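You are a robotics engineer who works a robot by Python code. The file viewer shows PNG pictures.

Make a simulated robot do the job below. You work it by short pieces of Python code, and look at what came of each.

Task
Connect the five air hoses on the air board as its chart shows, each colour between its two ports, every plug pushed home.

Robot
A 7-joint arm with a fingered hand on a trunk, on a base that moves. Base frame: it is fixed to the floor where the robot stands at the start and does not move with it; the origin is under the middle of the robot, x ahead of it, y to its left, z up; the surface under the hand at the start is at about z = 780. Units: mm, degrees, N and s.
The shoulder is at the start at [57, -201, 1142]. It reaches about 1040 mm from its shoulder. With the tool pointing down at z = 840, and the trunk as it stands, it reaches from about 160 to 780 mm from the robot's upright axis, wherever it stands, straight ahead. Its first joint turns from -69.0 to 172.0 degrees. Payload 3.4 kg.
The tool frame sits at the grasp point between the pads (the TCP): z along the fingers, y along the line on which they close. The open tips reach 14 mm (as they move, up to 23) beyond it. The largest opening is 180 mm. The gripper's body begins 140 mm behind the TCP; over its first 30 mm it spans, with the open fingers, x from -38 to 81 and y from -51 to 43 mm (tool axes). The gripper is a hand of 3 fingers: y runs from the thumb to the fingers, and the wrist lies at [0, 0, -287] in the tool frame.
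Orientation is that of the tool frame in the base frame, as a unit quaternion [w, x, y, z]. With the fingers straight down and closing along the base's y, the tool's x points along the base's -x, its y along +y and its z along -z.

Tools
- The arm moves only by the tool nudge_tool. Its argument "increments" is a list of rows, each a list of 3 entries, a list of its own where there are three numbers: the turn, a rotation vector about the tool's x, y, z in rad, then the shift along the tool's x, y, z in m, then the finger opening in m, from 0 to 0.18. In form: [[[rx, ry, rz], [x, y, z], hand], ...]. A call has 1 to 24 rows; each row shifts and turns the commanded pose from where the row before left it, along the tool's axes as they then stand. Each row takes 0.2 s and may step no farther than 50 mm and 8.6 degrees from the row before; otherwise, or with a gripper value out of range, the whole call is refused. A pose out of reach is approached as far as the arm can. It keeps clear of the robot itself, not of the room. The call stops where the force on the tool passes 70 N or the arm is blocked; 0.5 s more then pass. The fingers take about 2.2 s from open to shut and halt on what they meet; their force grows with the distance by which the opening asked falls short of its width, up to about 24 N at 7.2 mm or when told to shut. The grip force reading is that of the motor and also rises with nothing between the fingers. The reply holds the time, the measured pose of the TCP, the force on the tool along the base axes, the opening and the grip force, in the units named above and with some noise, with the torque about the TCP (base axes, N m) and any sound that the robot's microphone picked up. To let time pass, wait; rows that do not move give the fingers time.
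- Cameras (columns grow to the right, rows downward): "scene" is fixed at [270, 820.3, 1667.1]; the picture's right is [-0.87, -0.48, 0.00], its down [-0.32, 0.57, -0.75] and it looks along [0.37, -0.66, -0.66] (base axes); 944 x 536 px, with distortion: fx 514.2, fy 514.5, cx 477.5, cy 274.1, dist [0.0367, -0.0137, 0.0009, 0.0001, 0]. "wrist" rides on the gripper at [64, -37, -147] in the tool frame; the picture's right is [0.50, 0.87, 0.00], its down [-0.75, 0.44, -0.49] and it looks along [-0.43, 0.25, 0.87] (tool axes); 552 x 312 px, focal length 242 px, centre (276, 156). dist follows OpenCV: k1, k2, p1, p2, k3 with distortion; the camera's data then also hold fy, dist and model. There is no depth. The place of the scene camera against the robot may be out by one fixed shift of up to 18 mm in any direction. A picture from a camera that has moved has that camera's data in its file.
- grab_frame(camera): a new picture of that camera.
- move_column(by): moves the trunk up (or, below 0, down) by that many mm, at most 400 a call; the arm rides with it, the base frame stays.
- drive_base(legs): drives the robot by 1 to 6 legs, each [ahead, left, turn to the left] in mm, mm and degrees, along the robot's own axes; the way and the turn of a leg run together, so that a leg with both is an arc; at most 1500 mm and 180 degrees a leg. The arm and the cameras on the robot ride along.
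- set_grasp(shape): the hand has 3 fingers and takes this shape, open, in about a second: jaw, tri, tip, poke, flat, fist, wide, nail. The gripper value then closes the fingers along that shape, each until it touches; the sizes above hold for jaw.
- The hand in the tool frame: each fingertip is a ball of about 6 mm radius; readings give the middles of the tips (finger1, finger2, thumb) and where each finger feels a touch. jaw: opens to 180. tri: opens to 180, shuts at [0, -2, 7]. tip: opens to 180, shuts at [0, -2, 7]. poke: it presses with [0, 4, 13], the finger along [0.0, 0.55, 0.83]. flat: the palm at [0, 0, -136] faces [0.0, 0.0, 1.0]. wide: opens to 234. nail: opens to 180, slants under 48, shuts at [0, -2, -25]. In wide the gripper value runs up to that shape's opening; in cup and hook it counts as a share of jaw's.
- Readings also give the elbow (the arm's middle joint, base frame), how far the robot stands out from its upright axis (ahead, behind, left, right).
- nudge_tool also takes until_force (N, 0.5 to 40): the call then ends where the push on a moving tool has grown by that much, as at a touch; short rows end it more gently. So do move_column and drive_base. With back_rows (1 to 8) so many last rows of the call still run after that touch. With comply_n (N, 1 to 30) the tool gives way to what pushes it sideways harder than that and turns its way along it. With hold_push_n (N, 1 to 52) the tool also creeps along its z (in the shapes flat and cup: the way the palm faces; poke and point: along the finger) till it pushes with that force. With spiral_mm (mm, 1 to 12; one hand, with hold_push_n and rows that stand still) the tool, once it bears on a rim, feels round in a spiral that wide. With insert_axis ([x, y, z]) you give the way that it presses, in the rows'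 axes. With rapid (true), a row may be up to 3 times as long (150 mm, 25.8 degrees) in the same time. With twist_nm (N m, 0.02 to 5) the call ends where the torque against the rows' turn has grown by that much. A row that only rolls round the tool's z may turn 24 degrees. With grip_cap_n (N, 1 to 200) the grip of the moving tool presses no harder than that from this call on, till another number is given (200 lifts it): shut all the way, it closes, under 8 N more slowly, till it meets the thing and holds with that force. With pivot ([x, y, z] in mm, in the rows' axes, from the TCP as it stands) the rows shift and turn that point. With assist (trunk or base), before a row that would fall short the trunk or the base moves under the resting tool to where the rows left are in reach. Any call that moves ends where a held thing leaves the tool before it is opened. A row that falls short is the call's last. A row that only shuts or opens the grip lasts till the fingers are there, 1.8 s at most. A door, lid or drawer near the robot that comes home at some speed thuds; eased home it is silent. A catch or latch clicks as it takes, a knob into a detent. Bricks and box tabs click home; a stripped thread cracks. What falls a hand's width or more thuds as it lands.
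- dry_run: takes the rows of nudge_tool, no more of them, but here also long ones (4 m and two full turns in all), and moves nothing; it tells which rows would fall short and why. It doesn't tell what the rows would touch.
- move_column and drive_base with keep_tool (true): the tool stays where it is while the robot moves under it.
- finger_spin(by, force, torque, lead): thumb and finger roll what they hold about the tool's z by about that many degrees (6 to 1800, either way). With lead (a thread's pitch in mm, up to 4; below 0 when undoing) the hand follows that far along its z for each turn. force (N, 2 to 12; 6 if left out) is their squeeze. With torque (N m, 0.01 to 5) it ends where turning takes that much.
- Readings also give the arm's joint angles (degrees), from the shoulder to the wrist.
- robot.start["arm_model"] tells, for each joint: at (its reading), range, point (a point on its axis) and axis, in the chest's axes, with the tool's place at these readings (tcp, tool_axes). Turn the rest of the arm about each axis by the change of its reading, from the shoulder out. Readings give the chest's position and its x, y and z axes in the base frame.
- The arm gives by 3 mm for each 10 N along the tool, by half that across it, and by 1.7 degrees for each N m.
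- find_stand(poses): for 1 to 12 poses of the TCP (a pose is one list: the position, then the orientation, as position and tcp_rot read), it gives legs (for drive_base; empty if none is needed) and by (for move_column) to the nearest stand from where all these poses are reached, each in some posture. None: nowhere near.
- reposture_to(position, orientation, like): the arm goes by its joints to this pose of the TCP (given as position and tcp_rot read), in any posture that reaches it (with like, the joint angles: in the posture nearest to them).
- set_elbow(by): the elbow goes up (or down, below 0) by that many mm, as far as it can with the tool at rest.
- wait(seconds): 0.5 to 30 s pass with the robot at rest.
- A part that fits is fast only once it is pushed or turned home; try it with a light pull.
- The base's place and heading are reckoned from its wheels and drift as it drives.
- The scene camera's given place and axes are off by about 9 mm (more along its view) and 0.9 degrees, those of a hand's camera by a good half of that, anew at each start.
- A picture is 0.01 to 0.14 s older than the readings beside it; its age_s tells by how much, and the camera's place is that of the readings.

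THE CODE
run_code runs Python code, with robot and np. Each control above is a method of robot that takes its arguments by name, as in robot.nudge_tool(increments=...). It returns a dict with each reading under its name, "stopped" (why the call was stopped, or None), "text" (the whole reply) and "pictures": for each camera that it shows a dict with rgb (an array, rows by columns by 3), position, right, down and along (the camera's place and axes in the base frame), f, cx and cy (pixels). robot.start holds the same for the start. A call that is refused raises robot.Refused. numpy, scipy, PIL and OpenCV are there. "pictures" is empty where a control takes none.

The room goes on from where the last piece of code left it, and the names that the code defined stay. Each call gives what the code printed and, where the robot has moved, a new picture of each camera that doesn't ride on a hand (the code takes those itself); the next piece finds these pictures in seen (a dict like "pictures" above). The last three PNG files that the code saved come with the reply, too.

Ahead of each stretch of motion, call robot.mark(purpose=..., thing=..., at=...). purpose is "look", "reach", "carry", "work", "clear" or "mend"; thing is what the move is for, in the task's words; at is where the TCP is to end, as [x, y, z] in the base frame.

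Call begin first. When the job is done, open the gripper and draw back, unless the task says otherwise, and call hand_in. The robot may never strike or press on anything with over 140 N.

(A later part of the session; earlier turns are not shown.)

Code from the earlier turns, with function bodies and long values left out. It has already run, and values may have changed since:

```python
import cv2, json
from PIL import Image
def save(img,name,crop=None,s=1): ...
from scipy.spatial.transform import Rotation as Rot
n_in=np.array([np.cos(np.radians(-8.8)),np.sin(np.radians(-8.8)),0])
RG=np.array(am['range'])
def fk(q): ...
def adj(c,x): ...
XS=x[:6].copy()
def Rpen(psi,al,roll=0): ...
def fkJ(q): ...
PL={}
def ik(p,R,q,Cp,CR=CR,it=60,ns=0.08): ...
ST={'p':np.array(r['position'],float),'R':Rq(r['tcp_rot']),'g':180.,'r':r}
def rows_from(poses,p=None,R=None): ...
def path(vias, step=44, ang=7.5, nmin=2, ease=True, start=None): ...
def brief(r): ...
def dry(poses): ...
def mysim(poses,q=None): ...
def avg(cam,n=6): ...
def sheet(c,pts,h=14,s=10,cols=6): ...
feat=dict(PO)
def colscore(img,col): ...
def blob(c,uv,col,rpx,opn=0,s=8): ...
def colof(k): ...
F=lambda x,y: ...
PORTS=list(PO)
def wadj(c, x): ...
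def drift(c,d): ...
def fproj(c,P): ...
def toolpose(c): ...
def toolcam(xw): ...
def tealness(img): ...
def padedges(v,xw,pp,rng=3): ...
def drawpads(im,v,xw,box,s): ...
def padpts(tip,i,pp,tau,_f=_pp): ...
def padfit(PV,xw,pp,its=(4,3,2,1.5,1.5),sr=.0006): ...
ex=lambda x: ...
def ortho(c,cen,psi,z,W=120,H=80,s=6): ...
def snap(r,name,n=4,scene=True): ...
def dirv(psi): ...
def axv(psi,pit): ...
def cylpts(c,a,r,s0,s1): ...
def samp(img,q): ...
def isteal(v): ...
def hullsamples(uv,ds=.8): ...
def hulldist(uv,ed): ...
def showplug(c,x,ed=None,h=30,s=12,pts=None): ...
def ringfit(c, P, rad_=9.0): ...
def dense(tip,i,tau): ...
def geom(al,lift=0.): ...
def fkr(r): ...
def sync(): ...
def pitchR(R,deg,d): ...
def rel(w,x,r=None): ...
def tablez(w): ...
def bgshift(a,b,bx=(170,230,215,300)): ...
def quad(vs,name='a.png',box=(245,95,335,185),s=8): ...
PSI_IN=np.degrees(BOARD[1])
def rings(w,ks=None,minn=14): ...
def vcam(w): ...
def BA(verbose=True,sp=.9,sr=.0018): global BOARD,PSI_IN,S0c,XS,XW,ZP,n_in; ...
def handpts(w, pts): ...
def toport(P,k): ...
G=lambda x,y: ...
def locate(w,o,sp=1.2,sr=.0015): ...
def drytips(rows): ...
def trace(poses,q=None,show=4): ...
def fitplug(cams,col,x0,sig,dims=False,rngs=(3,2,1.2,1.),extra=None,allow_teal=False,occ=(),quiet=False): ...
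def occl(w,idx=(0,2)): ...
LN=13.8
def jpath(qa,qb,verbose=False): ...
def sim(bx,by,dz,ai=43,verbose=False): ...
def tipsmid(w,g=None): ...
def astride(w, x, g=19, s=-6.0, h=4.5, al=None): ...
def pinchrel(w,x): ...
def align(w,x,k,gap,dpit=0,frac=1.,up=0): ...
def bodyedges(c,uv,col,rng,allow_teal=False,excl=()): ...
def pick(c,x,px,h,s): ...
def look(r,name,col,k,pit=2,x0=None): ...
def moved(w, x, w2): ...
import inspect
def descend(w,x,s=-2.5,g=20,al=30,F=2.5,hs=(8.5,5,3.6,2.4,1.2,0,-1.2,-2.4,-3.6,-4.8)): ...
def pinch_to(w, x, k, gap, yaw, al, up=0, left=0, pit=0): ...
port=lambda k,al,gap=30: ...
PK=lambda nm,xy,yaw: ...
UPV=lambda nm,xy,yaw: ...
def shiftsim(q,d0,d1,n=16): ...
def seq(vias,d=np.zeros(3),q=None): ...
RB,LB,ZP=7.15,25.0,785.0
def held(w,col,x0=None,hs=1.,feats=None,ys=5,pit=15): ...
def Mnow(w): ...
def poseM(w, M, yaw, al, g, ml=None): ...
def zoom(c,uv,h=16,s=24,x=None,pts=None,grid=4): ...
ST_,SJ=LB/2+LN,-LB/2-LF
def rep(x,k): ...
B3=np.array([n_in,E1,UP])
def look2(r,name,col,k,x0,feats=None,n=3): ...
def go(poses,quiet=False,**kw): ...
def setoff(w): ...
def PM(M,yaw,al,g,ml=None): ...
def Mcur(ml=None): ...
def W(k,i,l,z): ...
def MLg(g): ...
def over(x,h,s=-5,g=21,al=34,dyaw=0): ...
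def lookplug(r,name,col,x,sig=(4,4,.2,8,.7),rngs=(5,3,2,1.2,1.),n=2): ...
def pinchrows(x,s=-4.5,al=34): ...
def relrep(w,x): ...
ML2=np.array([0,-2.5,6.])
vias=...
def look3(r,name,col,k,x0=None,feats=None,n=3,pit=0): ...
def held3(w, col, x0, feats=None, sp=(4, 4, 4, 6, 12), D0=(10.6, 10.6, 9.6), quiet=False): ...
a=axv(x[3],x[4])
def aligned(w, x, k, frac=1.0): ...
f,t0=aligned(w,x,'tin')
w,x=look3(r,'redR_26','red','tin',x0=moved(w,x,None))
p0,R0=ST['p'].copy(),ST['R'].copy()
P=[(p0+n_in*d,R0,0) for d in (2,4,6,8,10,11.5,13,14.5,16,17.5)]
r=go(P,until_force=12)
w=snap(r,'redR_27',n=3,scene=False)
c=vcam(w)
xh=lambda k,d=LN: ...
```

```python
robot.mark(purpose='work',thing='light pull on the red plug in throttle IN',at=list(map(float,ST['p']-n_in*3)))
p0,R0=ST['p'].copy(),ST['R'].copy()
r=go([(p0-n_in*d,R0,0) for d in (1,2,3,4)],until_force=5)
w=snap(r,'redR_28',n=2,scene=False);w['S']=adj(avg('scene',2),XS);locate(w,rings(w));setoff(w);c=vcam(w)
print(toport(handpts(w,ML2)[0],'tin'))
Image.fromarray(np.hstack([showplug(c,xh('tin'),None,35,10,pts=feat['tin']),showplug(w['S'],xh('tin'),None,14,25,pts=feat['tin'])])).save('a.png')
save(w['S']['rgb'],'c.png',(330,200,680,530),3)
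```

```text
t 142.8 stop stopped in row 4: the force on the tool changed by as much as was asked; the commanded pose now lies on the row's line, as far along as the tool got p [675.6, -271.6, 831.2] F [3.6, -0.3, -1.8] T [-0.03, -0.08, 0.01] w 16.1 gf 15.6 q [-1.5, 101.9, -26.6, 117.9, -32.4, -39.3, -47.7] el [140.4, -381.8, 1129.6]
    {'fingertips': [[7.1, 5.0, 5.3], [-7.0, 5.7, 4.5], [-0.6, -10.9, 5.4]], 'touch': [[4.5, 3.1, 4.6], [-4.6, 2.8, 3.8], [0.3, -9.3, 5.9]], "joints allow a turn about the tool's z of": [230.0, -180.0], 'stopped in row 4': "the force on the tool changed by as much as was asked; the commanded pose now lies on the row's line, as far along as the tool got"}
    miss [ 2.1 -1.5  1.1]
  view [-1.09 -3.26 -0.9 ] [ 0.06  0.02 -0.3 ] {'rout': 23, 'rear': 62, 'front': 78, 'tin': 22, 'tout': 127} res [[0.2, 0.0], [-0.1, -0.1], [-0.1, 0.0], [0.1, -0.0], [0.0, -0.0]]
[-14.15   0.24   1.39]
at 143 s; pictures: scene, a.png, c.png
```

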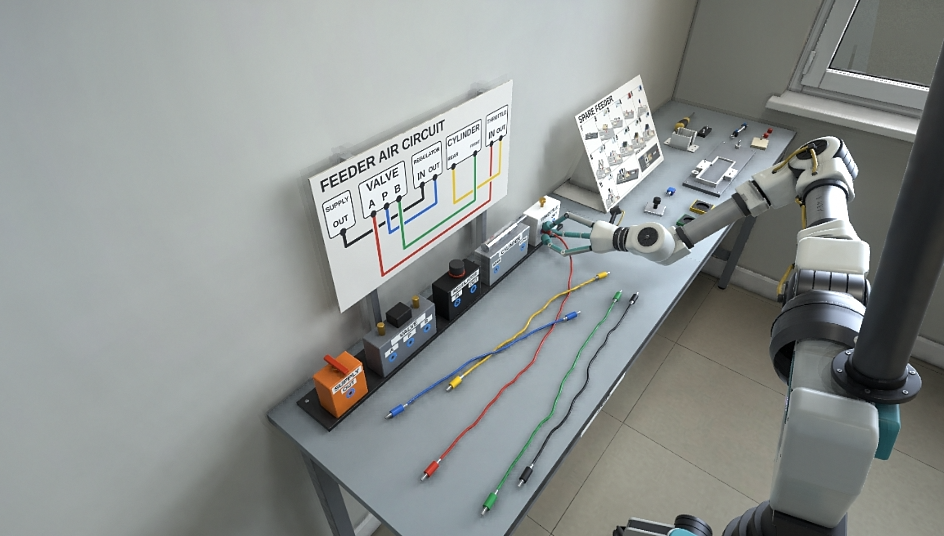

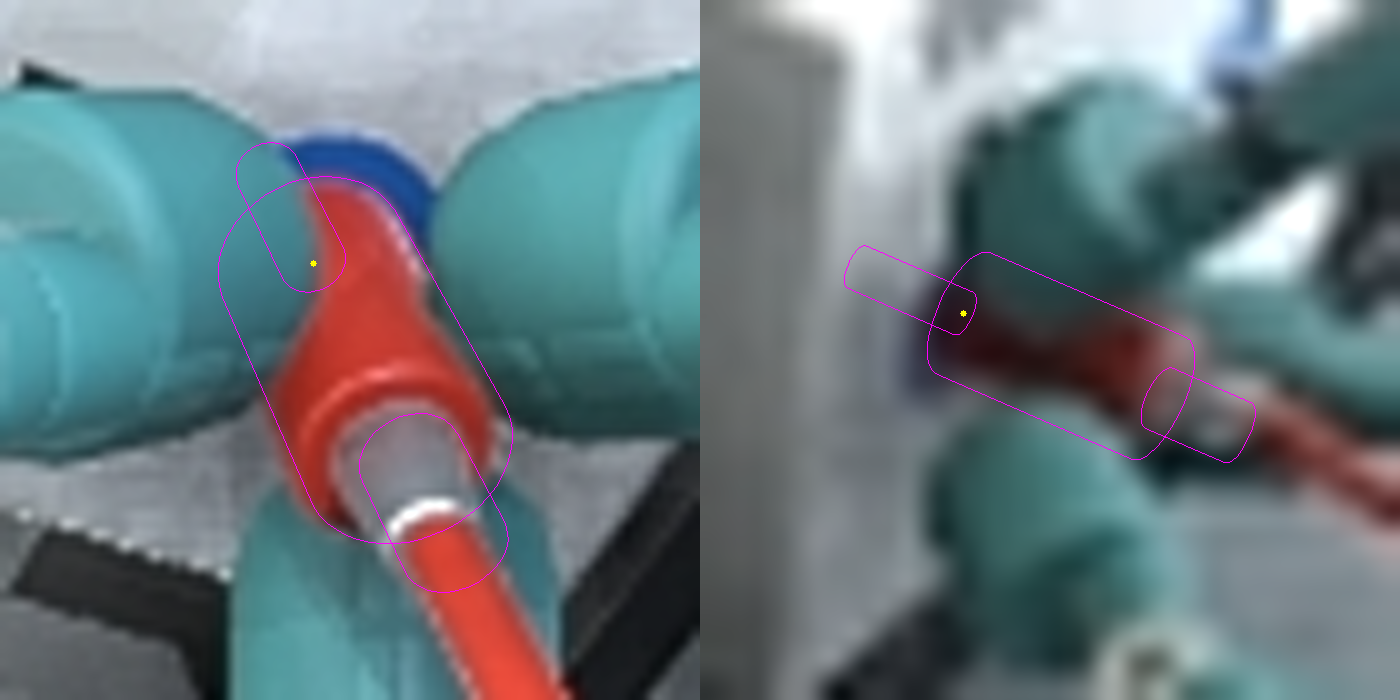

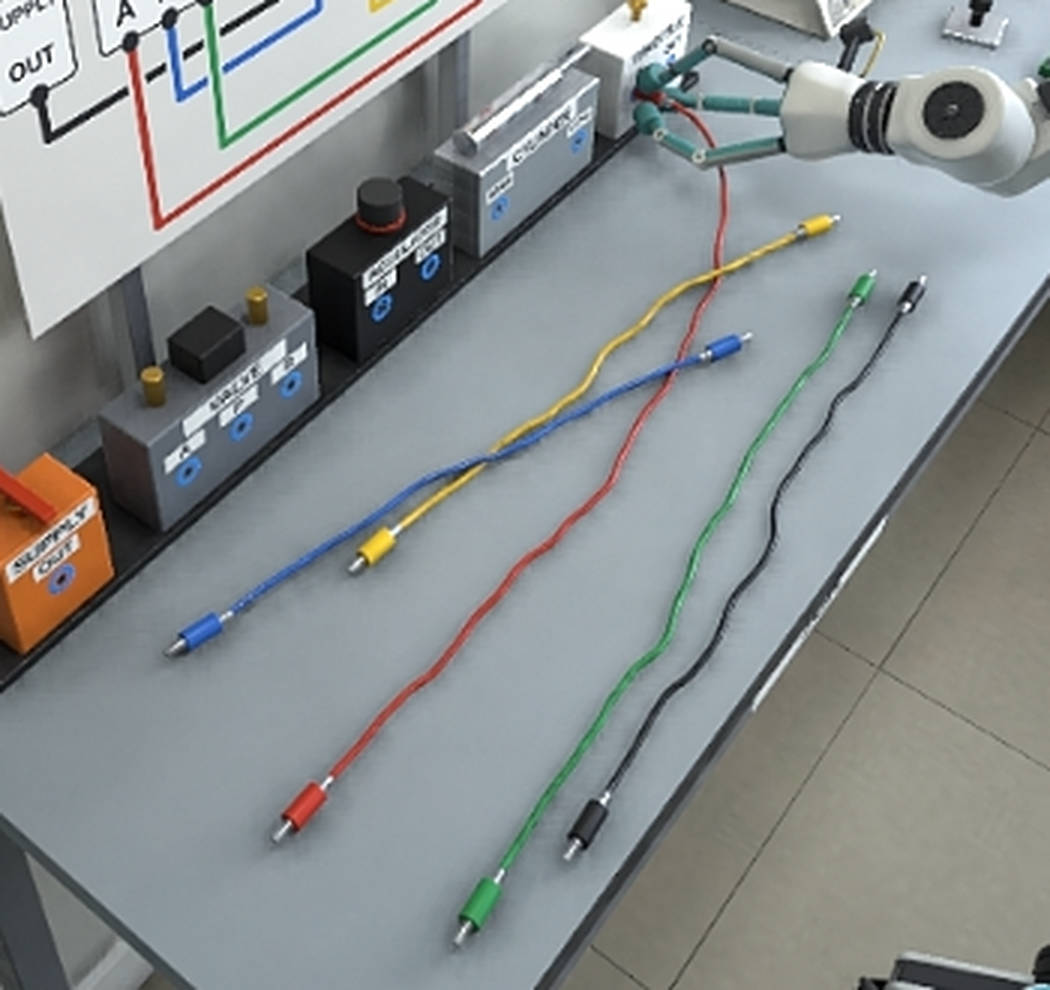

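```python
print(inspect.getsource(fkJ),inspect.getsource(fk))
Sx=adj(avg('scene',6),XS)
print({k:(np.round(feat[k],0).tolist(),PL.get(k) if isinstance(PL,dict) else None) for k in feat if k not in PORTS})
print(type(PL),PL if not isinstance(PL,dict) else list(PL)[:12])
im=ortho(Sx,np.array([570,50,0.]),90,782,W=560,H=260,s=1.3) if False else None
def topview(S,z=782,x0=300,x1=830,y0=-620,y1=560,s=1.15):
    ys=y1-np.arange(int((y1-y0)*s))/s;xs=x1-np.arange(int((x1-x0)*s))/s;Y,X=np.meshgrid(ys,xs)
    uv=fproj(S,np.stack([X,Y,np.full_like(X,z)],-1).reshape(-1,3)).reshape(*X.shape,2).astype(np.float32)
    im=cv2.remap(S['rgb'],uv[...,0],uv[...,1],cv2.INTER_CUBIC)
    for a in range(300,x1,100):
        for b in range(-600,y1,100):
            q=(int((y1-b)*s),int((x1-a)*s));cv2.circle(im,q,2,(255,0,255),-1)
            if a==300+100 or b==500: cv2.putText(im,f'{a},{b}',(q[0]+3,q[1]+12),0,.35,(255,0,255),1)
    return im
Image.fromarray(topview(Sx)).save('a.png')
```

```text
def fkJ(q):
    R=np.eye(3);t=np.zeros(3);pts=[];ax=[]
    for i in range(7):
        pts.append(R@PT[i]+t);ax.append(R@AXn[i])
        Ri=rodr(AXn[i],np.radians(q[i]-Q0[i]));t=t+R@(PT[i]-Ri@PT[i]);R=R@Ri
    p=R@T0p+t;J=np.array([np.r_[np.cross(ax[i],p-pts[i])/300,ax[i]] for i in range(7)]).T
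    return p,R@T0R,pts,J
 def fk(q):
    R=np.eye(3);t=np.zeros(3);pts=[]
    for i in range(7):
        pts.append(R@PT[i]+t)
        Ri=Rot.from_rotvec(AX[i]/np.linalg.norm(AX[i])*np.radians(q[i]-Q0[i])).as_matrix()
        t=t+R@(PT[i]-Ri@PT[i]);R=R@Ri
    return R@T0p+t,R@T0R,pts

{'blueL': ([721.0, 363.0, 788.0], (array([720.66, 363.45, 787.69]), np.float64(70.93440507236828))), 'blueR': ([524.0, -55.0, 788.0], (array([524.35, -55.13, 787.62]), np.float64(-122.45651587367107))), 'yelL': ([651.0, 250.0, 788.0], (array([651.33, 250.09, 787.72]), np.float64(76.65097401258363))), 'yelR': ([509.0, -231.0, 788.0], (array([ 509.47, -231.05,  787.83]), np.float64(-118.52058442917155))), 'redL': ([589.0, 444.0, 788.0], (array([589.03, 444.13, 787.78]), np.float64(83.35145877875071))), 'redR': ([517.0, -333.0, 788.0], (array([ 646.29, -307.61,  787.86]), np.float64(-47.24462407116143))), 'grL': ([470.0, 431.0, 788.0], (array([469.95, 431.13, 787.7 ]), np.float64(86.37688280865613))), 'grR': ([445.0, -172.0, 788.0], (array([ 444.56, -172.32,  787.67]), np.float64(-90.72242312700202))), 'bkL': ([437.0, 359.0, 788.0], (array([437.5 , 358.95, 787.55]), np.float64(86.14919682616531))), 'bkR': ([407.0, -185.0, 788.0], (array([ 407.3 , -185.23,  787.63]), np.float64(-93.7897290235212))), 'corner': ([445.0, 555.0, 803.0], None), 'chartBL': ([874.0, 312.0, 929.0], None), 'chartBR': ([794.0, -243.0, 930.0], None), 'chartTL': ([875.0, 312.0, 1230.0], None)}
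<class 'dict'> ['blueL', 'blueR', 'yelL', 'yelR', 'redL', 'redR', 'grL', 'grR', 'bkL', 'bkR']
at 143 s; pictures: a.png
```

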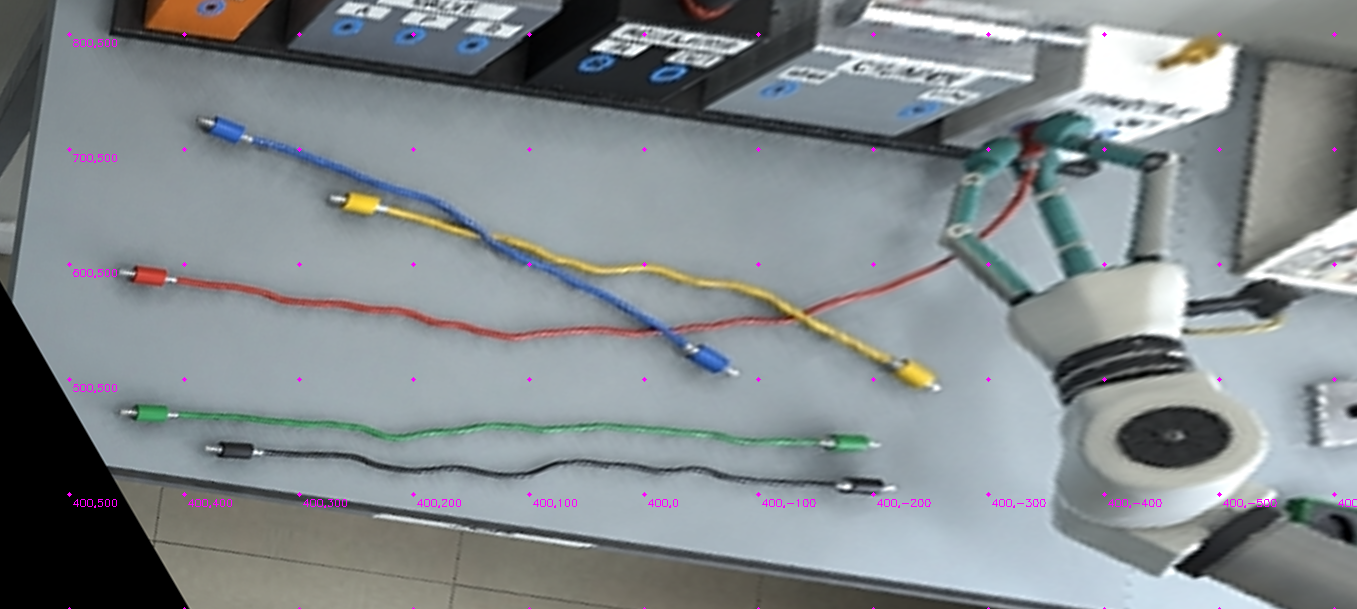

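```python
def chest(z,bx,by):
    pit=np.radians(np.interp(z,[1010,1077,1143,1230,1440],[18,12.6,7.3,0,0]));cx=np.interp(z,[1010,1077,1143,1230,1440],[88,64,42,5,0])
    return np.array([bx+cx,by,z]),Rot.from_euler('y',pit).as_matrix()
def simseq(acts,q,cz,bx,by,verbose=True):
    C,CRq=chest(cz,bx,by);p_,R_,_=fk(q);cur=(CRq@p_+C,CRq@R_,10);out=[]
    for ac in acts:
        worst=[9,0,9e9,0]
        def upd(q,e,el,q0):
            worst[0]=min(worst[0],np.linalg.svd(fkJ(q)[3])[1][-1]);worst[1]=max(worst[1],e);worst[2]=min(worst[2],el[2]);worst[3]=max(worst[3],abs(q-q0).max())
        if ac[0] in('drive','col'):
            c0=(cz,bx,by);c1=(cz,bx+(ac[3] if len(ac)>3 else 0),ac[1]) if ac[0]=='drive' else (ac[1],bx,by)
            for t in np.linspace(0,1,13)[1:]:
                cz,bx,by=np.array(c0)*(1-t)+np.array(c1)*t;C,CRq=chest(cz,bx,by)
                tgt=cur[0]+(0 if ac[2] else np.array([bx-c0[1],by-c0[2],cz-c0[0]]))
                q0=q;q,e,el=ik(tgt,cur[1],q,C,CRq,it=8,ns=0);upd(q,e,el,q0)
            cur=(tgt,cur[1],10)
        else:
            for pp,RR,_ in path([(v[0],v[1],10) for v in ac[1]],start=cur,step=30,ang=5,ease=False):
                q0=q;q,e,el=ik(pp,RR,q,C,CRq,it=6,ns=0);upd(q,e,el,q0)
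            cur=(pp,RR,10)
        out.append((ac[0],q.copy(),el,worst))
        if verbose: print('  %-8s'%ac[0],q.round(),el.round(),'sv %.2f err %.0f elz %.0f dq %.0f'%tuple(worst))
    return out
GAP={'G0':-99,'G1':47.5,'G2':255,'G3':413,'G4':622,'G5':736}
vp=lambda xy,z,yaw,al:(np.r_[xy[:2],z+10.],Rpen(yaw,al))
def job(nm,xy,yaw,gap,k):
    g=W('tin',-15,GAP[gap],790)
    return [(nm+'^',[vp(xy,815,yaw,34)]),(nm,[vp(xy,786,yaw,34)]),(gap,[vp(xy,803,yaw,28),vp(W('tin',-50,GAP[gap],0),803,-8,28),vp(g,790,-8,32)]),(k,[vp(feat[k]-n_in*40,822,-8,19),vp(feat[k]-n_in*20,822,-8,19)]),('out',[vp(feat[k]-n_in*70,870,-8,25)])]
qn=np.array(ST['r']['joint angles'])
for cz in (1077,1180,1260):
  for by in (380,480):
    print(cz,by)
    acts=[('out',[vp(feat['tin']-n_in*70,870,-8,25)]),('col',cz,True),('drive',by,False)]+job('blueR',[519,-55],-122,'G2','rout')+job('yelL',[651,250],77,'G2','rear')+job('yelR',[505,-235],-118,'G0','tout')
    simseq(acts,qn,1077,7,193)
```

```text
-44. 941.] sv 0.36 err 0 elz 941 dq 1
  G2       [ 104.   85. -120.  110.    8.  -31.  -91.] [ 149.  -99. 1061.] sv 0.02 err 2 elz 935 dq 49
  rear     [ 101.   90. -120.  102.  -33.  -23.  -55.] [ 114. -103. 1059.] sv 0.14 err 0 elz 1059 dq 14
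  out      [ 100.  100. -110.  119.    6.  -28.  -96.] [  52. -102. 1066.] sv 0.14 err 0 elz 1060 dq 15
  yelR^    [ 101.   68. -108.   88.   53. -114.  -44.] [ 260.  -63. 1062.] sv 0.20 err 0 elz 1062 dq 6
  yelR     [  97.   67. -107.   86.   53. -111.  -42.] [ 263.  -60. 1050.] sv 0.43 err 0 elz 1050 dq 2
  G0       [ 111.   79. -145.   48.   26.   30.  -98.] [ 181.  -92. 1063.] sv 0.10 err 0 elz 1043 dq 16
  tout     [ 124.   90. -144.   72.   54.   16. -138.] [ 114. -103. 1059.] sv 0.11 err 0 elz 1050 dq 14
  out      [ 117.   99. -122.   70.  -19.   22.  -75.] [  55. -102. 1050.] sv 0.11 err 0 elz 1046 dq 29
1180 380
  out      [  8. 117. -38. 126. -27. -36. -39.] [ 123. -356. 1231.] sv 0.22 err 0 elz 1188 dq 9
  col      [-40.  99.   0. 115. -28. -39. -52.] [ 113. -385. 1200.] sv 0.10 err 0 elz 1185 dq 10
  drive    [-40.  99.   0. 115. -28. -39. -52.] [ 113. -198. 1200.] sv 0.16 err 0 elz 1200 dq 0
  blueR^   [-66. 147.  35.  89. 100. -98.  -7.] [ 371.  -12. 1269.] sv 0.21 err 79 elz 1215 dq 9
  blueR    [-66. 147.  34.  87. 100. -95.  -7.] [ 370.  -12. 1269.] sv 0.38 err 106 elz 1269 dq 2
  G2       [-61. 145.  -5.  99. -24. -43.  -5.] [ 346.  -41. 1284.] sv 0.33 err 121 elz 1262 dq 9
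  rout     [-66. 146.   0. 104. -20. -64. -10.] [ 360.  -31. 1261.] sv 0.36 err 0 elz 1261 dq 8
  out      [-51. 143.  -5. 118. -19. -59. -16.] [ 317.  -53. 1327.] sv 0.38 err 0 elz 1281 dq 5
  yelL^    [ -66.  147.   25.   76. -150.  -47.   60.] [ 369.  -16. 1266.] sv 0.22 err 7 elz 1266 dq 8
  yelL     [ -66.  147.   25.   74. -148.  -47.   56.] [ 369.  -16. 1266.] sv 0.35 err 58 elz 1266 dq 2
  G2       [-62. 137.   3.  99. -22. -41. -16.] [ 321.  -79. 1264.] sv 0.23 err 65 elz 1262 dq 8
  rear     [-64. 131.   2.  98. -35. -54. -12.] [ 294. -110. 1244.] sv 0.34 err 0 elz 1244 dq 6
  out      [-45. 123.  -7. 112. -31. -46. -25.] [ 225. -143. 1291.] sv 0.32 err 0 elz 1256 dq 7
  yelR^    [-66. 147.  13.  86.  95. -80. -22.] [ 367.  -21. 1263.] sv 0.34 err 9 elz 1257 dq 7
  yelR     [-66. 147.  13.  84.  95. -78. -21.] [ 367.  -21. 1263.] sv 0.33 err 47 elz 1263 dq 1
  G0       [ -66.  120.    6.   48. -114.  -29.   69.] [ 242. -150. 1217.] sv 0.22 err 68 elz 1217 dq 21
  tout     [-66. 117.  -0.  60. -81. -40.  36.] [ 221. -162. 1209.] sv 0.22 err 18 elz 1195 dq 14
  out      [-34. 114. -20.  74. -94. -29.  39.] [ 161. -175. 1275.] sv 0.20 err 0 elz 1225 dq 12
1180 480
  out      [  8. 117. -38. 126. -27. -36. -39.] [ 123. -356. 1231.] sv 0.22 err 0 elz 1188 dq 9
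  col      [-40.  99.   0. 115. -28. -39. -52.] [ 113. -385. 1200.] sv 0.10 err 0 elz 1185 dq 10
  drive    [-40.  99.   0. 115. -28. -39. -52.] [ 113.  -98. 1200.] sv 0.16 err 0 elz 1200 dq 0
  blueR^   [-66. 147.  25.  84.  98. -90. -17.] [ 369.   84. 1266.] sv 0.20 err 47 elz 1213 dq 8
  blueR    [-66. 147.  24.  83.  98. -87. -16.] [ 369.   84. 1265.] sv 0.34 err 79 elz 1265 dq 1
  G2       [-61. 140. -10.  86. -43. -36.  13.] [ 326.   32. 1277.] sv 0.25 err 94 elz 1263 dq 9
  rout     [-63. 142.  -8.  95. -32. -57.   2.] [ 337.   40. 1265.] sv 0.30 err 0 elz 1265 dq 8
  out      [-47. 141. -17. 108. -34. -51.  -0.] [ 298.   35. 1340.] sv 0.34 err 0 elz 1291 dq 5
  yelL^    [ -66.  147.   13.   65. -143.  -62.   54.] [ 366.   79. 1262.] sv 0.27 err 16 elz 1262 dq 7
  yelL     [ -66.  147.   14.   63. -142.  -62.   52.] [ 367.   79. 1263.] sv 0.31 err 68 elz 1262 dq 1
  G2       [-63. 124.   8.  87. -39. -28. -12.] [ 263.  -34. 1236.] sv 0.16 err 81 elz 1230 dq 11
  rear     [-65. 118.   9.  84. -52. -40.  -5.] [ 231.  -57. 1216.] sv 0.23 err 0 elz 1214 dq 5
  out      [-44.  96.   8. 100. -35. -24. -46.] [ 103. -100. 1187.] sv 0.13 err 0 elz 1187 dq 18
  yelR^    [-66. 147.   3.  74.  99. -70. -33.] [ 364.   74. 1261.] sv 0.15 err 39 elz 1192 dq 13
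  yelR     [-66. 147.   4.  72.  99. -68. -32.] [ 364.   75. 1261.] sv 0.27 err 81 elz 1261 dq 1
  G0       [ -66.  117.   16.   25. -127.  -41.   87.] [ 233.  -55. 1215.] sv 0.13 err 273 elz 1199 dq 33
  tout     [-66. 118.  -0.  38. -90. -47.  60.] [ 230.  -58. 1212.] sv 0.16 err 224 elz 1208 dq 13
  out      [-57. 119. -17.  50. -99. -43.  63.] [ 218.  -60. 1238.] sv 0.20 err 111 elz 1206 dq 15
1260 380
  out      [  8. 117. -38. 126. -27. -36. -39.] [ 123. -356. 1231.] sv 0.22 err 0 elz 1188 dq 9
  col      [-66. 123.  -0. 102. -38. -50. -16.] [ 232. -327. 1319.] sv 0.09 err 0 elz 1181 dq 14
  drive    [-66. 123.  -0. 102. -38. -50. -16.] [ 232. -140. 1319.] sv 0.33 err 0 elz 1319 dq 0
  blueR^   [-66. 147.  30.  82. 102. -88.  -8.] [ 341.  -14. 1372.] sv 0.34 err 201 elz 1334 dq 9
  blueR    [-66. 147.  29.  81. 102. -86.  -7.] [ 340.  -14. 1371.] sv 0.33 err 230 elz 1371 dq 1
  G2       [-66. 147.  -3.  89. -25. -45.   2.] [ 334.  -29. 1364.] sv 0.33 err 242 elz 1364 dq 9
  rout     [-66. 147.   1.  96. -20. -67.  -4.] [ 335.  -27. 1364.] sv 0.37 err 217 elz 1364 dq 8
  out      [-66. 147.  -2. 107. -19. -62.  -9.] [ 334.  -28. 1364.] sv 0.40 err 164 elz 1364 dq 4
  yelL^    [ -66.  147.   23.   68. -142.  -50.   52.] [ 340.  -17. 1369.] sv 0.27 err 207 elz 1364 dq 8
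  yelL     [ -66.  147.   22.   66. -140.  -50.   48.] [ 339.  -17. 1369.] sv 0.33 err 248 elz 1369 dq 2
  G2       [-66. 147.  -3.  89. -25. -45.   2.] [ 334.  -29. 1364.] sv 0.31 err 254 elz 1364 dq 9
  rear     [-66. 147.  -8.  90. -28. -64.   7.] [ 332.  -31. 1364.] sv 0.36 err 199 elz 1363 dq 8
  out      [-66. 141.  -9. 101. -31. -56.  -1.] [ 311.  -63. 1354.] sv 0.36 err 142 elz 1354 dq 4
  yelR^    [-66. 147.  13.  77.  97. -74. -21.] [ 338.  -21. 1367.] sv 0.30 err 169 elz 1355 dq 6
  yelR     [-66. 147.  13.  76.  97. -72. -20.] [ 338.  -21. 1367.] sv 0.29 err 204 elz 1367 dq 1
  G0       [-66. 123.   2.  44. -94. -37.  60.] [ 233. -139. 1319.] sv 0.21 err 300 elz 1308 dq 12
  tout     [-66. 125.  -9.  56. -63. -53.  36.] [ 218. -149. 1312.] sv 0.24 err 273 elz 1307 dq 11
  out      [-66. 115.  -1.  63. -87. -35.  37.] [ 187. -167. 1298.] sv 0.23 err 204 elz 1298 dq 9
1260 480
  out      [  8. 117. -38. 126. -27. -36. -39.] [ 123. -356. 1231.] sv 0.22 err 0 elz 1188 dq 9
  col      [-66. 123.  -0. 102. -38. -50. -16.] [ 232. -327. 1319.] sv 0.09 err 0 elz 1181 dq 14
  drive    [-66. 123.  -0. 102. -38. -50. -16.] [ 232.  -40. 1319.] sv 0.33 err 0 elz 1319 dq 0
  blueR^   [-66. 147.  22.  77. 101. -82. -17.] [ 339.   83. 1369.] sv 0.31 err 188 elz 1331 dq 8
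  blueR    [-66. 147.  21.  76. 101. -80. -16.] [ 339.   82. 1369.] sv 0.30 err 219 elz 1369 dq 1
  G2       [-66. 144.  -8.  77. -41. -40.  18.] [ 320.   50. 1358.] sv 0.26 err 230 elz 1354 dq 8
  rout     [-66. 147.  -8.  87. -29. -62.   9.] [ 332.   69. 1364.] sv 0.31 err 207 elz 1359 dq 8
  out      [-66. 141.  -9.  98. -32. -54.   1.] [ 311.   38. 1354.] sv 0.35 err 150 elz 1354 dq 4
  yelL^    [ -66.  147.   15.   58. -140.  -63.   50.] [ 338.   79. 1367.] sv 0.27 err 217 elz 1347 dq 7
  yelL     [ -66.  147.   14.   57. -138.  -63.   47.] [ 338.   79. 1367.] sv 0.29 err 258 elz 1367 dq 1
  G2       [-66. 144.  -8.  77. -41. -40.  18.] [ 320.   50. 1358.] sv 0.26 err 267 elz 1340 dq 8
  rear     [-66. 134.  -4.  77. -44. -54.  11.] [ 307.   32. 1353.] sv 0.29 err 214 elz 1351 dq 6
  out      [-66. 129.  -8.  88. -48. -45.   6.] [ 257.  -20. 1330.] sv 0.28 err 152 elz 1330 dq 4
  yelR^    [-66. 147.   6.  67. 100. -66. -32.] [ 336.   75. 1365.] sv 0.24 err 206 elz 1331 dq 8
  yelR     [-66. 147.   6.  67. 100. -65. -30.] [ 336.   75. 1365.] sv 0.24 err 241 elz 1365 dq 1
  G0       [ -66.  118.    4.   27. -101.  -47.   75.] [ 206.  -57. 1307.] sv 0.14 err 441 elz 1302 dq 13
  tout     [-66. 119.  -5.  38. -74. -55.  55.] [ 209.  -55. 1308.] sv 0.16 err 406 elz 1305 dq 9
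  out      [ -66.  116.    1.   42. -100.  -42.   61.] [ 188.  -67. 1299.] sv 0.20 err 328 elz 1299 dq 10
at 143 s; pictures: none, as the robot has not moved
```

```python
def elbowmove(q,dz,C,CRq):
    p_,R_,pts,_=fkJ(q);p=CRq@p_+C;R=CRq@R_;z0=(CRq@pts[3]+C)[2];prev=None
    for it in range(150):
        _,_,pts,J=fkJ(q);z=(CRq@pts[3]+C)[2]
        if (z-z0-dz)*np.sign(dz)>=0: break
        n=np.linalg.svd(J)[2][-1];d=(CRq@(fkJ(q+n*.5)[2][3]-pts[3]))[2]
        n=n*np.sign(d)*np.sign(dz)
        if prev is not None and n@prev<0: break
        prev=n;q2=q+n*3
        if (q2<RG[:,0]+2).any() or (q2>RG[:,1]-2).any(): break
        q,e,el=ik(p,R,q2,C,CRq,it=3,ns=0)
    return q
def simseq(acts,q,cz,bx,by,verbose=True):
    C,CRq=chest(cz,bx,by);p_,R_,_=fk(q);cur=(CRq@p_+C,CRq@R_,10);out=[]
    for ac in acts:
        worst=[9,0,9e9,0]
        def upd(q,e,el,q0):
            worst[0]=min(worst[0],np.linalg.svd(fkJ(q)[3])[1][-1]);worst[1]=max(worst[1],e);worst[2]=min(worst[2],el[2]);worst[3]=max(worst[3],abs(q-q0).max())
        if ac[0]=='elbow':
            q=elbowmove(q,ac[1],C,CRq);q,e,el=ik(cur[0],cur[1],q,C,CRq,it=3,ns=0);upd(q,e,el,q)
        elif ac[0] in('drive','col'):
            c0=(cz,bx,by);c1=(cz,bx+(ac[3] if len(ac)>3 else 0),ac[1]) if ac[0]=='drive' else (ac[1],bx,by)
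            for t in np.linspace(0,1,13)[1:]:
                cz,bx,by=np.array(c0)*(1-t)+np.array(c1)*t;C,CRq=chest(cz,bx,by)
                tgt=cur[0]+(0 if ac[2] else np.array([bx-c0[1],by-c0[2],cz-c0[0]]))
                q0=q;q,e,el=ik(tgt,cur[1],q,C,CRq,it=8,ns=0);upd(q,e,el,q0)
            cur=(tgt,cur[1],10)
        else:
            for pp,RR,_ in path([(v[0],v[1],10) for v in ac[1]],start=cur,step=30,ang=5,ease=False):
                q0=q;q,e,el=ik(pp,RR,q,C,CRq,it=6,ns=0);upd(q,e,el,q0)
            cur=(pp,RR,10)
        out.append((ac[0],q.copy(),el,worst))
        if verbose: print(' %-6s'%ac[0],' '.join('%4d'%v for v in q),'|',' '.join('%4d'%v for v in el),'sv %.2f e %.0f z %.0f dq %.0f'%tuple(worst))
    return out
for cz,by in [(1077,400),(1180,400),(1260,400)]:
    print(cz,by)
    acts=[('out',[vp(feat['tin']-n_in*50,850,-12,25),vp([610,-290],850,-60,34)]),('drive',by,False),('col',cz,True)]+job('blueR',[519,-55],-122,'G2','rout')+job('yelL',[651,250],77,'G2','rear')+job('yelR',[505,-235],-118,'G0','tout')
    simseq(acts,qn,1077,7,193)
```

```text
1077 400
 out     -28  135    8  130   47  -79  -33 |  291 -269 1266 sv 0.21 e 0 z 1176 dq 9
 drive   -28  135    8  130   47  -79  -33 |  291  -62 1266 sv 0.41 e 0 z 1267 dq 0
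 col     -28  135    8  130   47  -79  -33 |  291  -62 1266 sv 0.41 e 0 z 1267 dq 0
 blueR^  -49  146   32  102  102 -103   -7 |  389    3 1208 sv 0.42 e 0 z 1209 dq 5
 blueR   -52  146   32  101  100 -101   -6 |  397    4 1189 sv 0.45 e 0 z 1190 dq 2
 G2      -30  135  -11  111  -23  -36  -17 |  294  -70 1251 sv 0.33 e 0 z 1178 dq 7
 rout    -36  136   -6  117  -23  -58  -18 |  317  -62 1234 sv 0.34 e 0 z 1235 dq 8
 out     -18  138  -16  129  -19  -50  -23 |  257  -61 1299 sv 0.34 e 0 z 1256 dq 6
 yelL^   -64  117   49   92  -14   42  -97 |  286 -126 1099 sv 0.07 e 0 z 1086 dq 21
 yelL    -65  119   46   92   -9   40 -103 |  294 -122 1096 sv 0.37 e 0 z 1096 dq 3
 G2      -65  101   47  116    4  -41  -81 |  188 -170 1074 sv 0.04 e 8 z 1061 dq 8
 rear    -65   94   44  112  -24  -36  -62 |  142 -179 1063 sv 0.23 e 0 z 1060 dq 9
 out     -65   84   55  127    3  -40  -92 |   80 -183 1055 sv 0.22 e 0 z 1055 dq 11
 yelR^   -63  117   53   98   66 -115  -29 |  284 -128 1104 sv 0.27 e 1 z 1056 dq 6
 yelR    -66  118   52   96   66 -111  -27 |  291 -124 1097 sv 0.46 e 0 z 1097 dq 2
 G0      -65   88   59   82   91  -13 -172 |  108 -183 1063 sv 0.06 e 39 z 1037 dq 42
 tout    -24   75   22   90   43   -4 -145 |   58 -173  988 sv 0.05 e 1 z 989 dq 30
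 out     -63   73   65  102   65  -16 -159 |   13 -175 1043 sv 0.09 e 0 z 1016 dq 18
1180 400
 out     -28  135    8  130   47  -79  -33 |  291 -269 1266 sv 0.21 e 0 z 1176 dq 9
 drive   -28  135    8  130   47  -79  -33 |  291  -62 1266 sv 0.41 e 0 z 1267 dq 0
 col     -55  141   12  118   41  -74  -24 |  325  -34 1307 sv 0.41 e 0 z 1271 dq 2
 blueR^  -66  147   33   88   99  -96   -9 |  370    7 1268 sv 0.38 e 70 z 1267 dq 5
 blueR   -66  147   31   86   99  -93   -8 |  370    6 1268 sv 0.37 e 98 z 1268 dq 2
 G2      -60  143   -6   96  -27  -41   -1 |  342  -26 1283 sv 0.31 e 114 z 1263 dq 9
 rout    -65  145   -1  102  -22  -62   -7 |  356  -16 1263 sv 0.35 e 0 z 1264 dq 8
 out     -50  143   -8  116  -21  -57  -12 |  316  -30 1333 sv 0.37 e 0 z 1287 dq 5
 yelL^   -66  147   22   74 -148  -49   58 |  368    2 1264 sv 0.24 e 4 z 1265 dq 8
 yelL    -66  147   22   71 -146  -49   55 |  368    2 1264 sv 0.34 e 56 z 1265 dq 1
 G2      -61  136    1   96  -25  -39  -12 |  317  -61 1265 sv 0.23 e 64 z 1261 dq 8
 rear    -63  129    0   95  -37  -52   -8 |  289  -92 1245 sv 0.32 e 0 z 1246 dq 6
 out     -43  124  -10  109  -34  -44  -18 |  227 -117 1301 sv 0.31 e 0 z 1262 dq 7
 yelR^   -66  147   11   83   95  -77  -23 |  366   -2 1262 sv 0.33 e 10 z 1259 dq 8
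 yelR    -66  147   11   81   95  -75  -22 |  366   -2 1262 sv 0.32 e 50 z 1262 dq 1
 G0      -66  119    7   43 -117  -31   74 |  241 -130 1216 sv 0.22 e 109 z 1208 dq 31
 tout    -66  118   -1   55  -82  -41   41 |  229 -137 1212 sv 0.23 e 59 z 1201 dq 14
 out     -41  118  -23   69  -90  -36   43 |  194 -140 1281 sv 0.24 e 0 z 1227 dq 10
1260 400
 out     -28  135    8  130   47  -79  -33 |  291 -269 1266 sv 0.21 e 0 z 1176 dq 9
 drive   -28  135    8  130   47  -79  -33 |  291  -62 1266 sv 0.41 e 0 z 1267 dq 0
 col     -66  147   10  108   41  -68  -16 |  336   -2 1365 sv 0.41 e 60 z 1274 dq 4
 blueR^  -66  147   28   81  101  -87   -9 |  340    5 1371 sv 0.34 e 197 z 1367 dq 6
 blueR   -66  147   27   80  101  -84   -8 |  340    5 1370 sv 0.33 e 226 z 1371 dq 1
 G2      -66  147   -4   86  -27  -44    5 |  333   -9 1363 sv 0.31 e 238 z 1364 dq 9
 rout    -66  147   -1   94  -21  -65   -1 |  334   -7 1364 sv 0.36 e 212 z 1364 dq 8
 out     -66  147   -4  105  -21  -60   -6 |  333   -9 1363 sv 0.39 e 158 z 1364 dq 4
 yelL^   -66  147   21   66 -141  -52   51 |  339    2 1368 sv 0.29 e 206 z 1364 dq 8
 yelL    -66  147   20   64 -139  -52   48 |  339    2 1368 sv 0.32 e 247 z 1369 dq 2
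 G2      -66  147   -4   86  -27  -44    5 |  333   -9 1363 sv 0.31 e 254 z 1363 dq 9
 rear    -66  145   -8   87  -30  -62    8 |  325  -20 1360 sv 0.35 e 201 z 1359 dq 8
 out     -66  138   -9   98  -34  -53    0 |  299  -56 1349 sv 0.35 e 142 z 1349 dq 4
 yelR^   -66  147   11   75   97  -72  -23 |  337   -1 1366 sv 0.29 e 174 z 1350 dq 7
 yelR    -66  147   11   74   97  -70  -22 |  337   -1 1366 sv 0.28 e 209 z 1366 dq 1
 G0      -66  122    1   40  -96  -38   63 |  227 -123 1316 sv 0.20 e 325 z 1307 dq 13
 tout    -66  123   -8   52  -65  -52   39 |  214 -131 1310 sv 0.23 e 296 z 1307 dq 13
 out     -66  115    0   59  -90  -35   42 |  187 -147 1298 sv 0.23 e 225 z 1299 dq 11
at 143 s; pictures: none, as the robot has not moved
```

```python
for cz,by in [(1150,400),(1230,400),(1300,400)]:
    print(cz,by)
    acts=[('out',[vp(feat['tin']-n_in*50,850,-12,25)]),('elbow',-220),('drive',by,False),('col',cz,True)]+job('blueR',[519,-55],-122,'G2','rout')+job('yelL',[651,250],77,'G2','rear')+[('drive',270,False)]+job('yelR',[505,-235],-118,'G0','tout')
    simseq(acts,qn,1077,7,193)
```

```text
1150 400
 out      -1  111  -27  125  -18  -42  -48 |  144 -367 1194 sv 0.20 e 0 z 1164 dq 7
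 elbow   131   95 -144  128   -1  -46  -88 |   81 -389 1042 sv 0.25 e 0 z 1043 dq 0
 drive   131   95 -144  128   -1  -46  -88 |   81 -182 1042 sv 0.25 e 0 z 1043 dq 0
 col     113   85 -146  117  -18  -43  -64 |  117 -179 1139 sv 0.25 e 0 z 1051 dq 2
 blueR^  108   36 -134   92   92 -107   -7 |  382   -8 1192 sv 0.30 e 0 z 1142 dq 8
 blueR   104   35 -134   90   90 -105   -6 |  387   -3 1173 sv 0.41 e 0 z 1174 dq 2
 G2      109   67 -146  104  -11  -37  -56 |  227 -146 1159 sv 0.28 e 0 z 1143 dq 8
 rout    104   63 -146  107  -26  -53  -43 |  252 -133 1150 sv 0.30 e 0 z 1149 dq 6
 out     114   73 -146  122  -13  -52  -63 |  188 -162 1163 sv 0.33 e 0 z 1157 dq 7
 yelL^    69   58  -82   78  -39   51  -87 |  267 -108 1049 sv 0.03 e 0 z 1049 dq 26
 yelL     66   56  -82   76  -38   51  -90 |  269 -103 1036 sv 0.36 e 0 z 1036 dq 2
 G2       48   71  -72  106    0  -41  -91 |  168 -153 1044 sv 0.08 e 0 z 1028 dq 9
 rear     37   76  -65  101  -30  -33  -64 |  133 -165 1055 sv 0.21 e 0 z 1052 dq 11
 out      40   87  -66  117  -13  -37  -76 |   98 -181 1118 sv 0.22 e 0 z 1077 dq 6
 drive    40   87  -66  117  -13  -37  -76 |   98 -311 1118 sv 0.22 e 0 z 1118 dq 0
 yelR^   100   48 -122   97   76 -115  -12 |  337 -198 1151 sv 0.25 e 7 z 988 dq 27
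 yelR     94   48 -119   95   73 -114  -12 |  338 -196 1125 sv 0.46 e 0 z 1126 dq 3
 G0      126   81 -147   78 -118    0   40 |  139 -305 1163 sv 0.00 e 58 z 1122 dq 49
 tout     83   87 -114   85  -70  -19  -13 |  105 -310 1126 sv 0.01 e 2 z 1126 dq 32
 out      80   98 -107  101  -36  -13  -51 |   34 -313 1147 sv 0.08 e 0 z 1133 dq 16
1230 400
 out      -1  111  -27  125  -18  -42  -48 |  144 -367 1194 sv 0.20 e 0 z 1164 dq 7
 elbow   131   95 -144  128   -1  -46  -88 |   81 -389 1042 sv 0.25 e 0 z 1043 dq 0
 drive   131   95 -144  128   -1  -46  -88 |   81 -182 1042 sv 0.25 e 0 z 1043 dq 0
 col      95   71 -146  102  -28  -44  -42 |  167 -157 1218 sv 0.25 e 0 z 1061 dq 4
 blueR^   90   28 -135   76   90 -101  -12 |  376   36 1212 sv 0.34 e 0 z 1212 dq 7
 blueR    86   27 -135   72   89  -99  -12 |  378   46 1190 sv 0.32 e 0 z 1190 dq 2
 G2       91   56 -146   87  -22  -34  -36 |  257 -107 1210 sv 0.26 e 0 z 1184 dq 8
 rout     88   52 -146   91  -29  -53  -30 |  275  -92 1197 sv 0.29 e 0 z 1197 dq 7
 out      97   62 -146  108  -21  -51  -46 |  220 -132 1229 sv 0.35 e 0 z 1210 dq 6
 yelL^    98   33 -146   65 -157  -49   61 |  357    2 1254 sv 0.11 e 0 z 1229 dq 17
 yelL     94   32 -146   61 -155  -50   59 |  363   11 1230 sv 0.30 e 0 z 1231 dq 2
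 G2       86   58 -139   88  -21  -34  -42 |  243 -115 1194 sv 0.12 e 0 z 1194 dq 15
 rear     81   63 -136   84  -43  -41  -26 |  212 -133 1182 sv 0.26 e 0 z 1182 dq 8
 out      92   75 -138  102  -30  -37  -47 |  146 -164 1212 sv 0.24 e 0 z 1195 dq 8
 drive    92   75 -138  102  -30  -37  -47 |  146 -294 1212 sv 0.24 e 0 z 1213 dq 0
 yelR^    81   41 -119   82   71 -108  -16 |  330 -160 1173 sv 0.29 e 0 z 1173 dq 7
 yelR     78   39 -118   78   70 -106  -16 |  333 -151 1154 sv 0.37 e 0 z 1155 dq 2
 G0       90   68 -139   61 -105  -12   38 |  187 -279 1210 sv 0.10 e 0 z 1154 dq 23
 tout     80   72 -132   71  -73  -29    1 |  158 -288 1188 sv 0.11 e 0 z 1189 dq 22
 out      91   86 -132   87  -63  -16  -19 |   73 -310 1211 sv 0.10 e 0 z 1200 dq 9
1300 400
 out      -1  111  -27  125  -18  -42  -48 |  144 -367 1194 sv 0.20 e 0 z 1164 dq 7
 elbow   131   95 -144  128   -1  -46  -88 |   81 -389 1042 sv 0.25 e 0 z 1043 dq 0
 drive   131   95 -144  128   -1  -46  -88 |   81 -182 1042 sv 0.25 e 0 z 1043 dq 0
 col      85   64 -146   93  -34  -47  -29 |  207 -136 1261 sv 0.25 e 0 z 1069 dq 6
 blueR^   81   24 -134   65   88  -97  -14 |  377   61 1224 sv 0.28 e 0 z 1224 dq 7
 blueR    77   22 -134   59   87  -95  -15 |  376   76 1198 sv 0.25 e 0 z 1199 dq 3
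 G2       82   49 -146   76  -29  -35  -23 |  282  -80 1239 sv 0.22 e 0 z 1189 dq 7
 rout     79   46 -146   80  -32  -54  -21 |  295  -63 1223 sv 0.29 e 0 z 1223 dq 8
 out      88   56 -146   99  -26  -53  -36 |  251 -109 1268 sv 0.35 e 0 z 1240 dq 7
 yelL^    88   29 -146   53 -152  -53   56 |  369   29 1264 sv 0.16 e 0 z 1264 dq 11
 yelL     83   27 -146   47 -150  -55   55 |  371   42 1235 sv 0.24 e 0 z 1236 dq 3
 G2       78   51 -140   76  -29  -34  -27 |  270  -87 1229 sv 0.18 e 0 z 1227 dq 10
 rear     74   55 -139   73  -46  -45  -15 |  246 -104 1217 sv 0.26 e 0 z 1218 dq 6
 out      84   67 -140   92  -39  -40  -32 |  188 -146 1262 sv 0.26 e 0 z 1235 dq 7
 drive    84   67 -140   92  -39  -40  -32 |  188 -276 1262 sv 0.26 e 0 z 1263 dq 0
 yelR^    74   36 -119   72   70 -102  -17 |  337 -132 1199 sv 0.30 e 0 z 1200 dq 7
 yelR     71   33 -119   67   69 -100  -18 |  339 -118 1179 sv 0.30 e 0 z 1180 dq 3
 G0       78   59 -143   50  -94  -22   38 |  227 -250 1235 sv 0.15 e 0 z 1175 dq 17
 tout     73   62 -139   60  -70  -38   10 |  205 -260 1223 sv 0.17 e 0 z 1224 dq 15
 out      86   77 -139   78  -70  -26   -3 |  128 -299 1271 sv 0.16 e 0 z 1244 dq 7
at 143 s; pictures: none, as the robot has not moved
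```

```python
rest=job('blueR',[519,-55],-122,'G2','rout')+job('yelL',[651,250],77,'G2','rear')+[('drive',230,False)]+job('yelR',[505,-235],-118,'G0','tout')+[('drive',520,False)]+job('blueL',[721,364],71,'G4','P')+job('redL',[589,435],83,'G4','A')+job('grL',[470,431],86,'G3','B')+job('bkL',[437,359],86,'G5','sup')+[('drive',330,False)]+job('grR',[460,-150],-91,'G1','front')+job('bkR',[440,-30],-94,'G3','rin')
for de in (-40,-80,-120):
    acts=[('out',[vp(feat['tin']-n_in*50,850,-12,25)]),('elbow',de),('col',1280,True),('drive',400,False)]+rest[:2]
    print(de);simseq(acts,qn,1077,7,193)
acts=[('out',[vp(feat['tin']-n_in*50,850,-12,25)]),('elbow',-80),('col',1280,True),('drive',400,False)]+rest
print();o=simseq(acts,qn,1077,7,193)
```

```text
-40
 out      -1  111  -27  125  -18  -42  -48 |  144 -367 1194 sv 0.20 e 0 z 1164 dq 7
 elbow     7  104  -31  126  -13  -42  -60 |  120 -381 1151 sv 0.18 e 0 z 1151 dq 0
 col       1   57  -31   97  -23  -34  -90 |   58 -322 1063 sv 0.11 e 0 z 1047 dq 10
 drive     1   57  -31   97  -23  -34  -90 |   58 -115 1063 sv 0.27 e 0 z 1063 dq 0
 blueR^   37    4   -7   47  -40 -115  -64 |  287  178  997 sv 0.29 e 0 z 948 dq 7
 blueR    38    5  -13   43  -32 -113  -59 |  288  168  999 sv 0.26 e 0 z 998 dq 4
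-80
 out      -1  111  -27  125  -18  -42  -48 |  144 -367 1194 sv 0.20 e 0 z 1164 dq 7
 elbow    22   98  -43  127   -8  -43  -71 |  103 -388 1111 sv 0.19 e 0 z 1112 dq 0
 col      12   66  -50   97  -28  -36  -73 |   85 -347 1113 sv 0.19 e 0 z 1093 dq 3
 drive    12   66  -50   97  -28  -36  -73 |   85 -140 1113 sv 0.24 e 0 z 1114 dq 0
 blueR^   37    4   -7   47  -40 -115  -64 |  287  178  997 sv 0.28 e 0 z 969 dq 7
 blueR    38    5  -13   43  -32 -113  -59 |  288  168  999 sv 0.26 e 0 z 998 dq 4
-120
 out      -1  111  -27  125  -18  -42  -48 |  144 -367 1194 sv 0.20 e 0 z 1164 dq 7
 elbow    72   94  -89  128   -4  -44  -80 |   90 -391 1073 sv 0.25 e 0 z 1074 dq 0
 col      53   72 -102   96  -32  -41  -50 |  140 -362 1190 sv 0.25 e 0 z 1085 dq 3
 drive    53   72 -102   96  -32  -41  -50 |  140 -155 1190 sv 0.26 e 0 z 1190 dq 0
 blueR^   66   32 -100   67   62 -115  -18 |  337   19 1142 sv 0.31 e 0 z 1094 dq 8
 blueR    61   30  -95   61   56 -114  -21 |  331   35 1112 sv 0.28 e 0 z 1113 dq 3

 out      -1  111  -27  125  -18  -42  -48 |  144 -367 1194 sv 0.20 e 0 z 1164 dq 7
 elbow    22   98  -43  127   -8  -43  -71 |  103 -388 1111 sv 0.19 e 0 z 1112 dq 0
 col      12   66  -50   97  -28  -36  -73 |   85 -347 1113 sv 0.19 e 0 z 1093 dq 3
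 drive    12   66  -50   97  -28  -36  -73 |   85 -140 1113 sv 0.24 e 0 z 1114 dq 0
 blueR^   37    4   -7   47  -40 -115  -64 |  287  178  997 sv 0.28 e 0 z 969 dq 7
 blueR    38    5  -13   43  -32 -113  -59 |  288  168  999 sv 0.26 e 0 z 998 dq 4
 G2       21   51  -49   83   -9  -30 -100 |  142  -83 1047 sv 0.23 e 0 z 939 dq 10
 rout     11   41  -36   82  -39  -28  -87 |  115  -39  992 sv 0.21 e 0 z 993 dq 10
 out      11   54  -41  103  -19  -42  -96 |   97  -98 1048 sv 0.25 e 0 z 1011 dq 8
 yelL^    64   46 -105   59  -13   48 -113 |  284  -54 1152 sv 0.17 e 0 z 1057 dq 8
 yelL     61   43 -105   55  -11   49 -116 |  287  -41 1133 sv 0.27 e 0 z 1134 dq 2
 G2       12   39  -28   85   -1  -33 -126 |  120  -33  989 sv 0.20 e 0 z 979 dq 9
 rear      3   33  -12   81  -19  -16 -122 |   80   -6  959 sv 0.27 e 0 z 959 dq 7
 out      -3   48  -16  100   -8  -31 -118 |   43  -81 1018 sv 0.30 e 0 z 978 dq 7
 drive    -3   48  -16  100   -8  -31 -118 |   43 -251 1018 sv 0.34 e 0 z 1019 dq 0
 yelR^    32    1    0   55  -51 -111  -72 |  262   23  974 sv 0.34 e 0 z 917 dq 6
 yelR     32    1    0   51  -49 -108  -68 |  262   21  974 sv 0.31 e 0 z 975 dq 2
 G0       10   59  -36   72    0   -8 -109 |   90 -292 1081 sv 0.21 e 0 z 915 dq 15
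 tout     -1   42   -8   76  -20   -5 -113 |   52 -223  992 sv 0.26 e 0 z 992 dq 13
 out     -14   59   -9   95  -12  -17 -104 |    8 -296 1078 sv 0.30 e 0 z 1018 dq 7
 drive   -14   59   -9   95  -12  -17 -104 |    8   -6 1078 sv 0.33 e 0 z 1078 dq 0
 blueL^   60   37  -94   42  -20   53 -107 |  310  114 1121 sv 0.18 e 0 z 1086 dq 10
 blueL    58   33  -94   35  -18   55 -111 |  313  134 1102 sv 0.18 e 0 z 1103 dq 4
 G4       35   28  -65   79  -14  -51  -97 |  243  162 1003 sv 0.17 e 0 z 996 dq 9
 P        27   39  -58   81  -37  -41  -79 |  184   96 1010 sv 0.27 e 0 z 1002 dq 6
 out      27   48  -60  101  -20  -53  -92 |  168   53 1042 sv 0.30 e 0 z 1020 dq 7
 redL^    66   48 -108   73  -17   41 -112 |  278   55 1159 sv 0.18 e 0 z 1050 dq 5
 redL     62   46 -107   69  -15   42 -115 |  279   65 1141 sv 0.33 e 0 z 1142 dq 2
 G4       26   20  -46   78  -18  -49 -112 |  210  208  960 sv 0.22 e 0 z 945 dq 6
 A        18   25  -40   79  -40  -38  -98 |  165  177  950 sv 0.26 e 0 z 947 dq 7
 out      17   31  -42   99  -22  -54 -111 |  150  139  963 sv 0.30 e 0 z 955 dq 7
 grL^     78   57 -131   98   -1   29 -130 |  243    9 1216 sv 0.15 e 0 z 972 dq 12
 grL      74   55 -129   95    0   29 -134 |  247   16 1197 sv 0.37 e 0 z 1198 dq 2
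 G3       12   17   -7   84    1  -39 -158 |  140  209  929 sv 0.12 e 0 z 913 dq 18
 B         8    6   -2   84  -15  -24 -156 |  119  281  908 sv 0.30 e 0 z 904 dq 5
 out       4   11   -5  103   -9  -44 -157 |   88  247  906 sv 0.33 e 0 z 906 dq 7
 bkL^     88   63 -146  100    5   34 -141 |  213  -14 1251 sv 0.07 e 0 z 912 dq 33
 bkL      85   60 -146   98   11   34 -147 |  227   -4 1237 sv 0.38 e 0 z 1238 dq 3
 G5       21  -22    0   63  -48  -34 -146 |  189  471  964 sv 0.10 e 0 z 895 dq 27
 sup      15  -22    5   70  -57  -17 -143 |  150  466  944 sv 0.12 e 0 z 939 dq 6
 out       9  -21   -5   90  -39  -39 -159 |  116  465  933 sv 0.18 e 0 z 934 dq 10
 drive     9  -21   -5   90  -39  -39 -159 |  116  275  933 sv 0.27 e 0 z 934 dq 0
 grR^     16  -22   28   88  -79  -71 -107 |  156  263  941 sv 0.26 e 0 z 928 dq 6
 grR      15  -22   29   84  -80  -69 -102 |  152  261  939 sv 0.40 e 0 z 939 dq 2
 G1        6   38   -6   81   26  -29 -164 |   94 -104  983 sv 0.26 e 0 z 895 dq 9
 front     1   27    1   86   12  -19 -164 |   71  -45  940 sv 0.31 e 0 z 940 dq 5
 out      -5   31    5  103   15  -35 -162 |   28  -71  952 sv 0.35 e 0 z 943 dq 6
 bkR^      8  -23    8   89  -79  -89  -95 |  110  277  932 sv 0.30 e 0 z 895 dq 8
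 bkR       7  -22    9   85  -79  -87  -91 |  107  276  931 sv 0.45 e 0 z 932 dq 2
 G3       12   -6   -7   83  -24  -42 -155 |  142  178  915 sv 0.25 e 0 z 903 dq 7
 rin       6   -4   -2   87  -28  -25 -154 |  103  162  903 sv 0.26 e 0 z 901 dq 6
 out       2    0   -9  105  -21  -46 -156 |   77  133  897 sv 0.29 e 0 z 898 dq 7
at 143 s; pictures: none, as the robot has not moved
```

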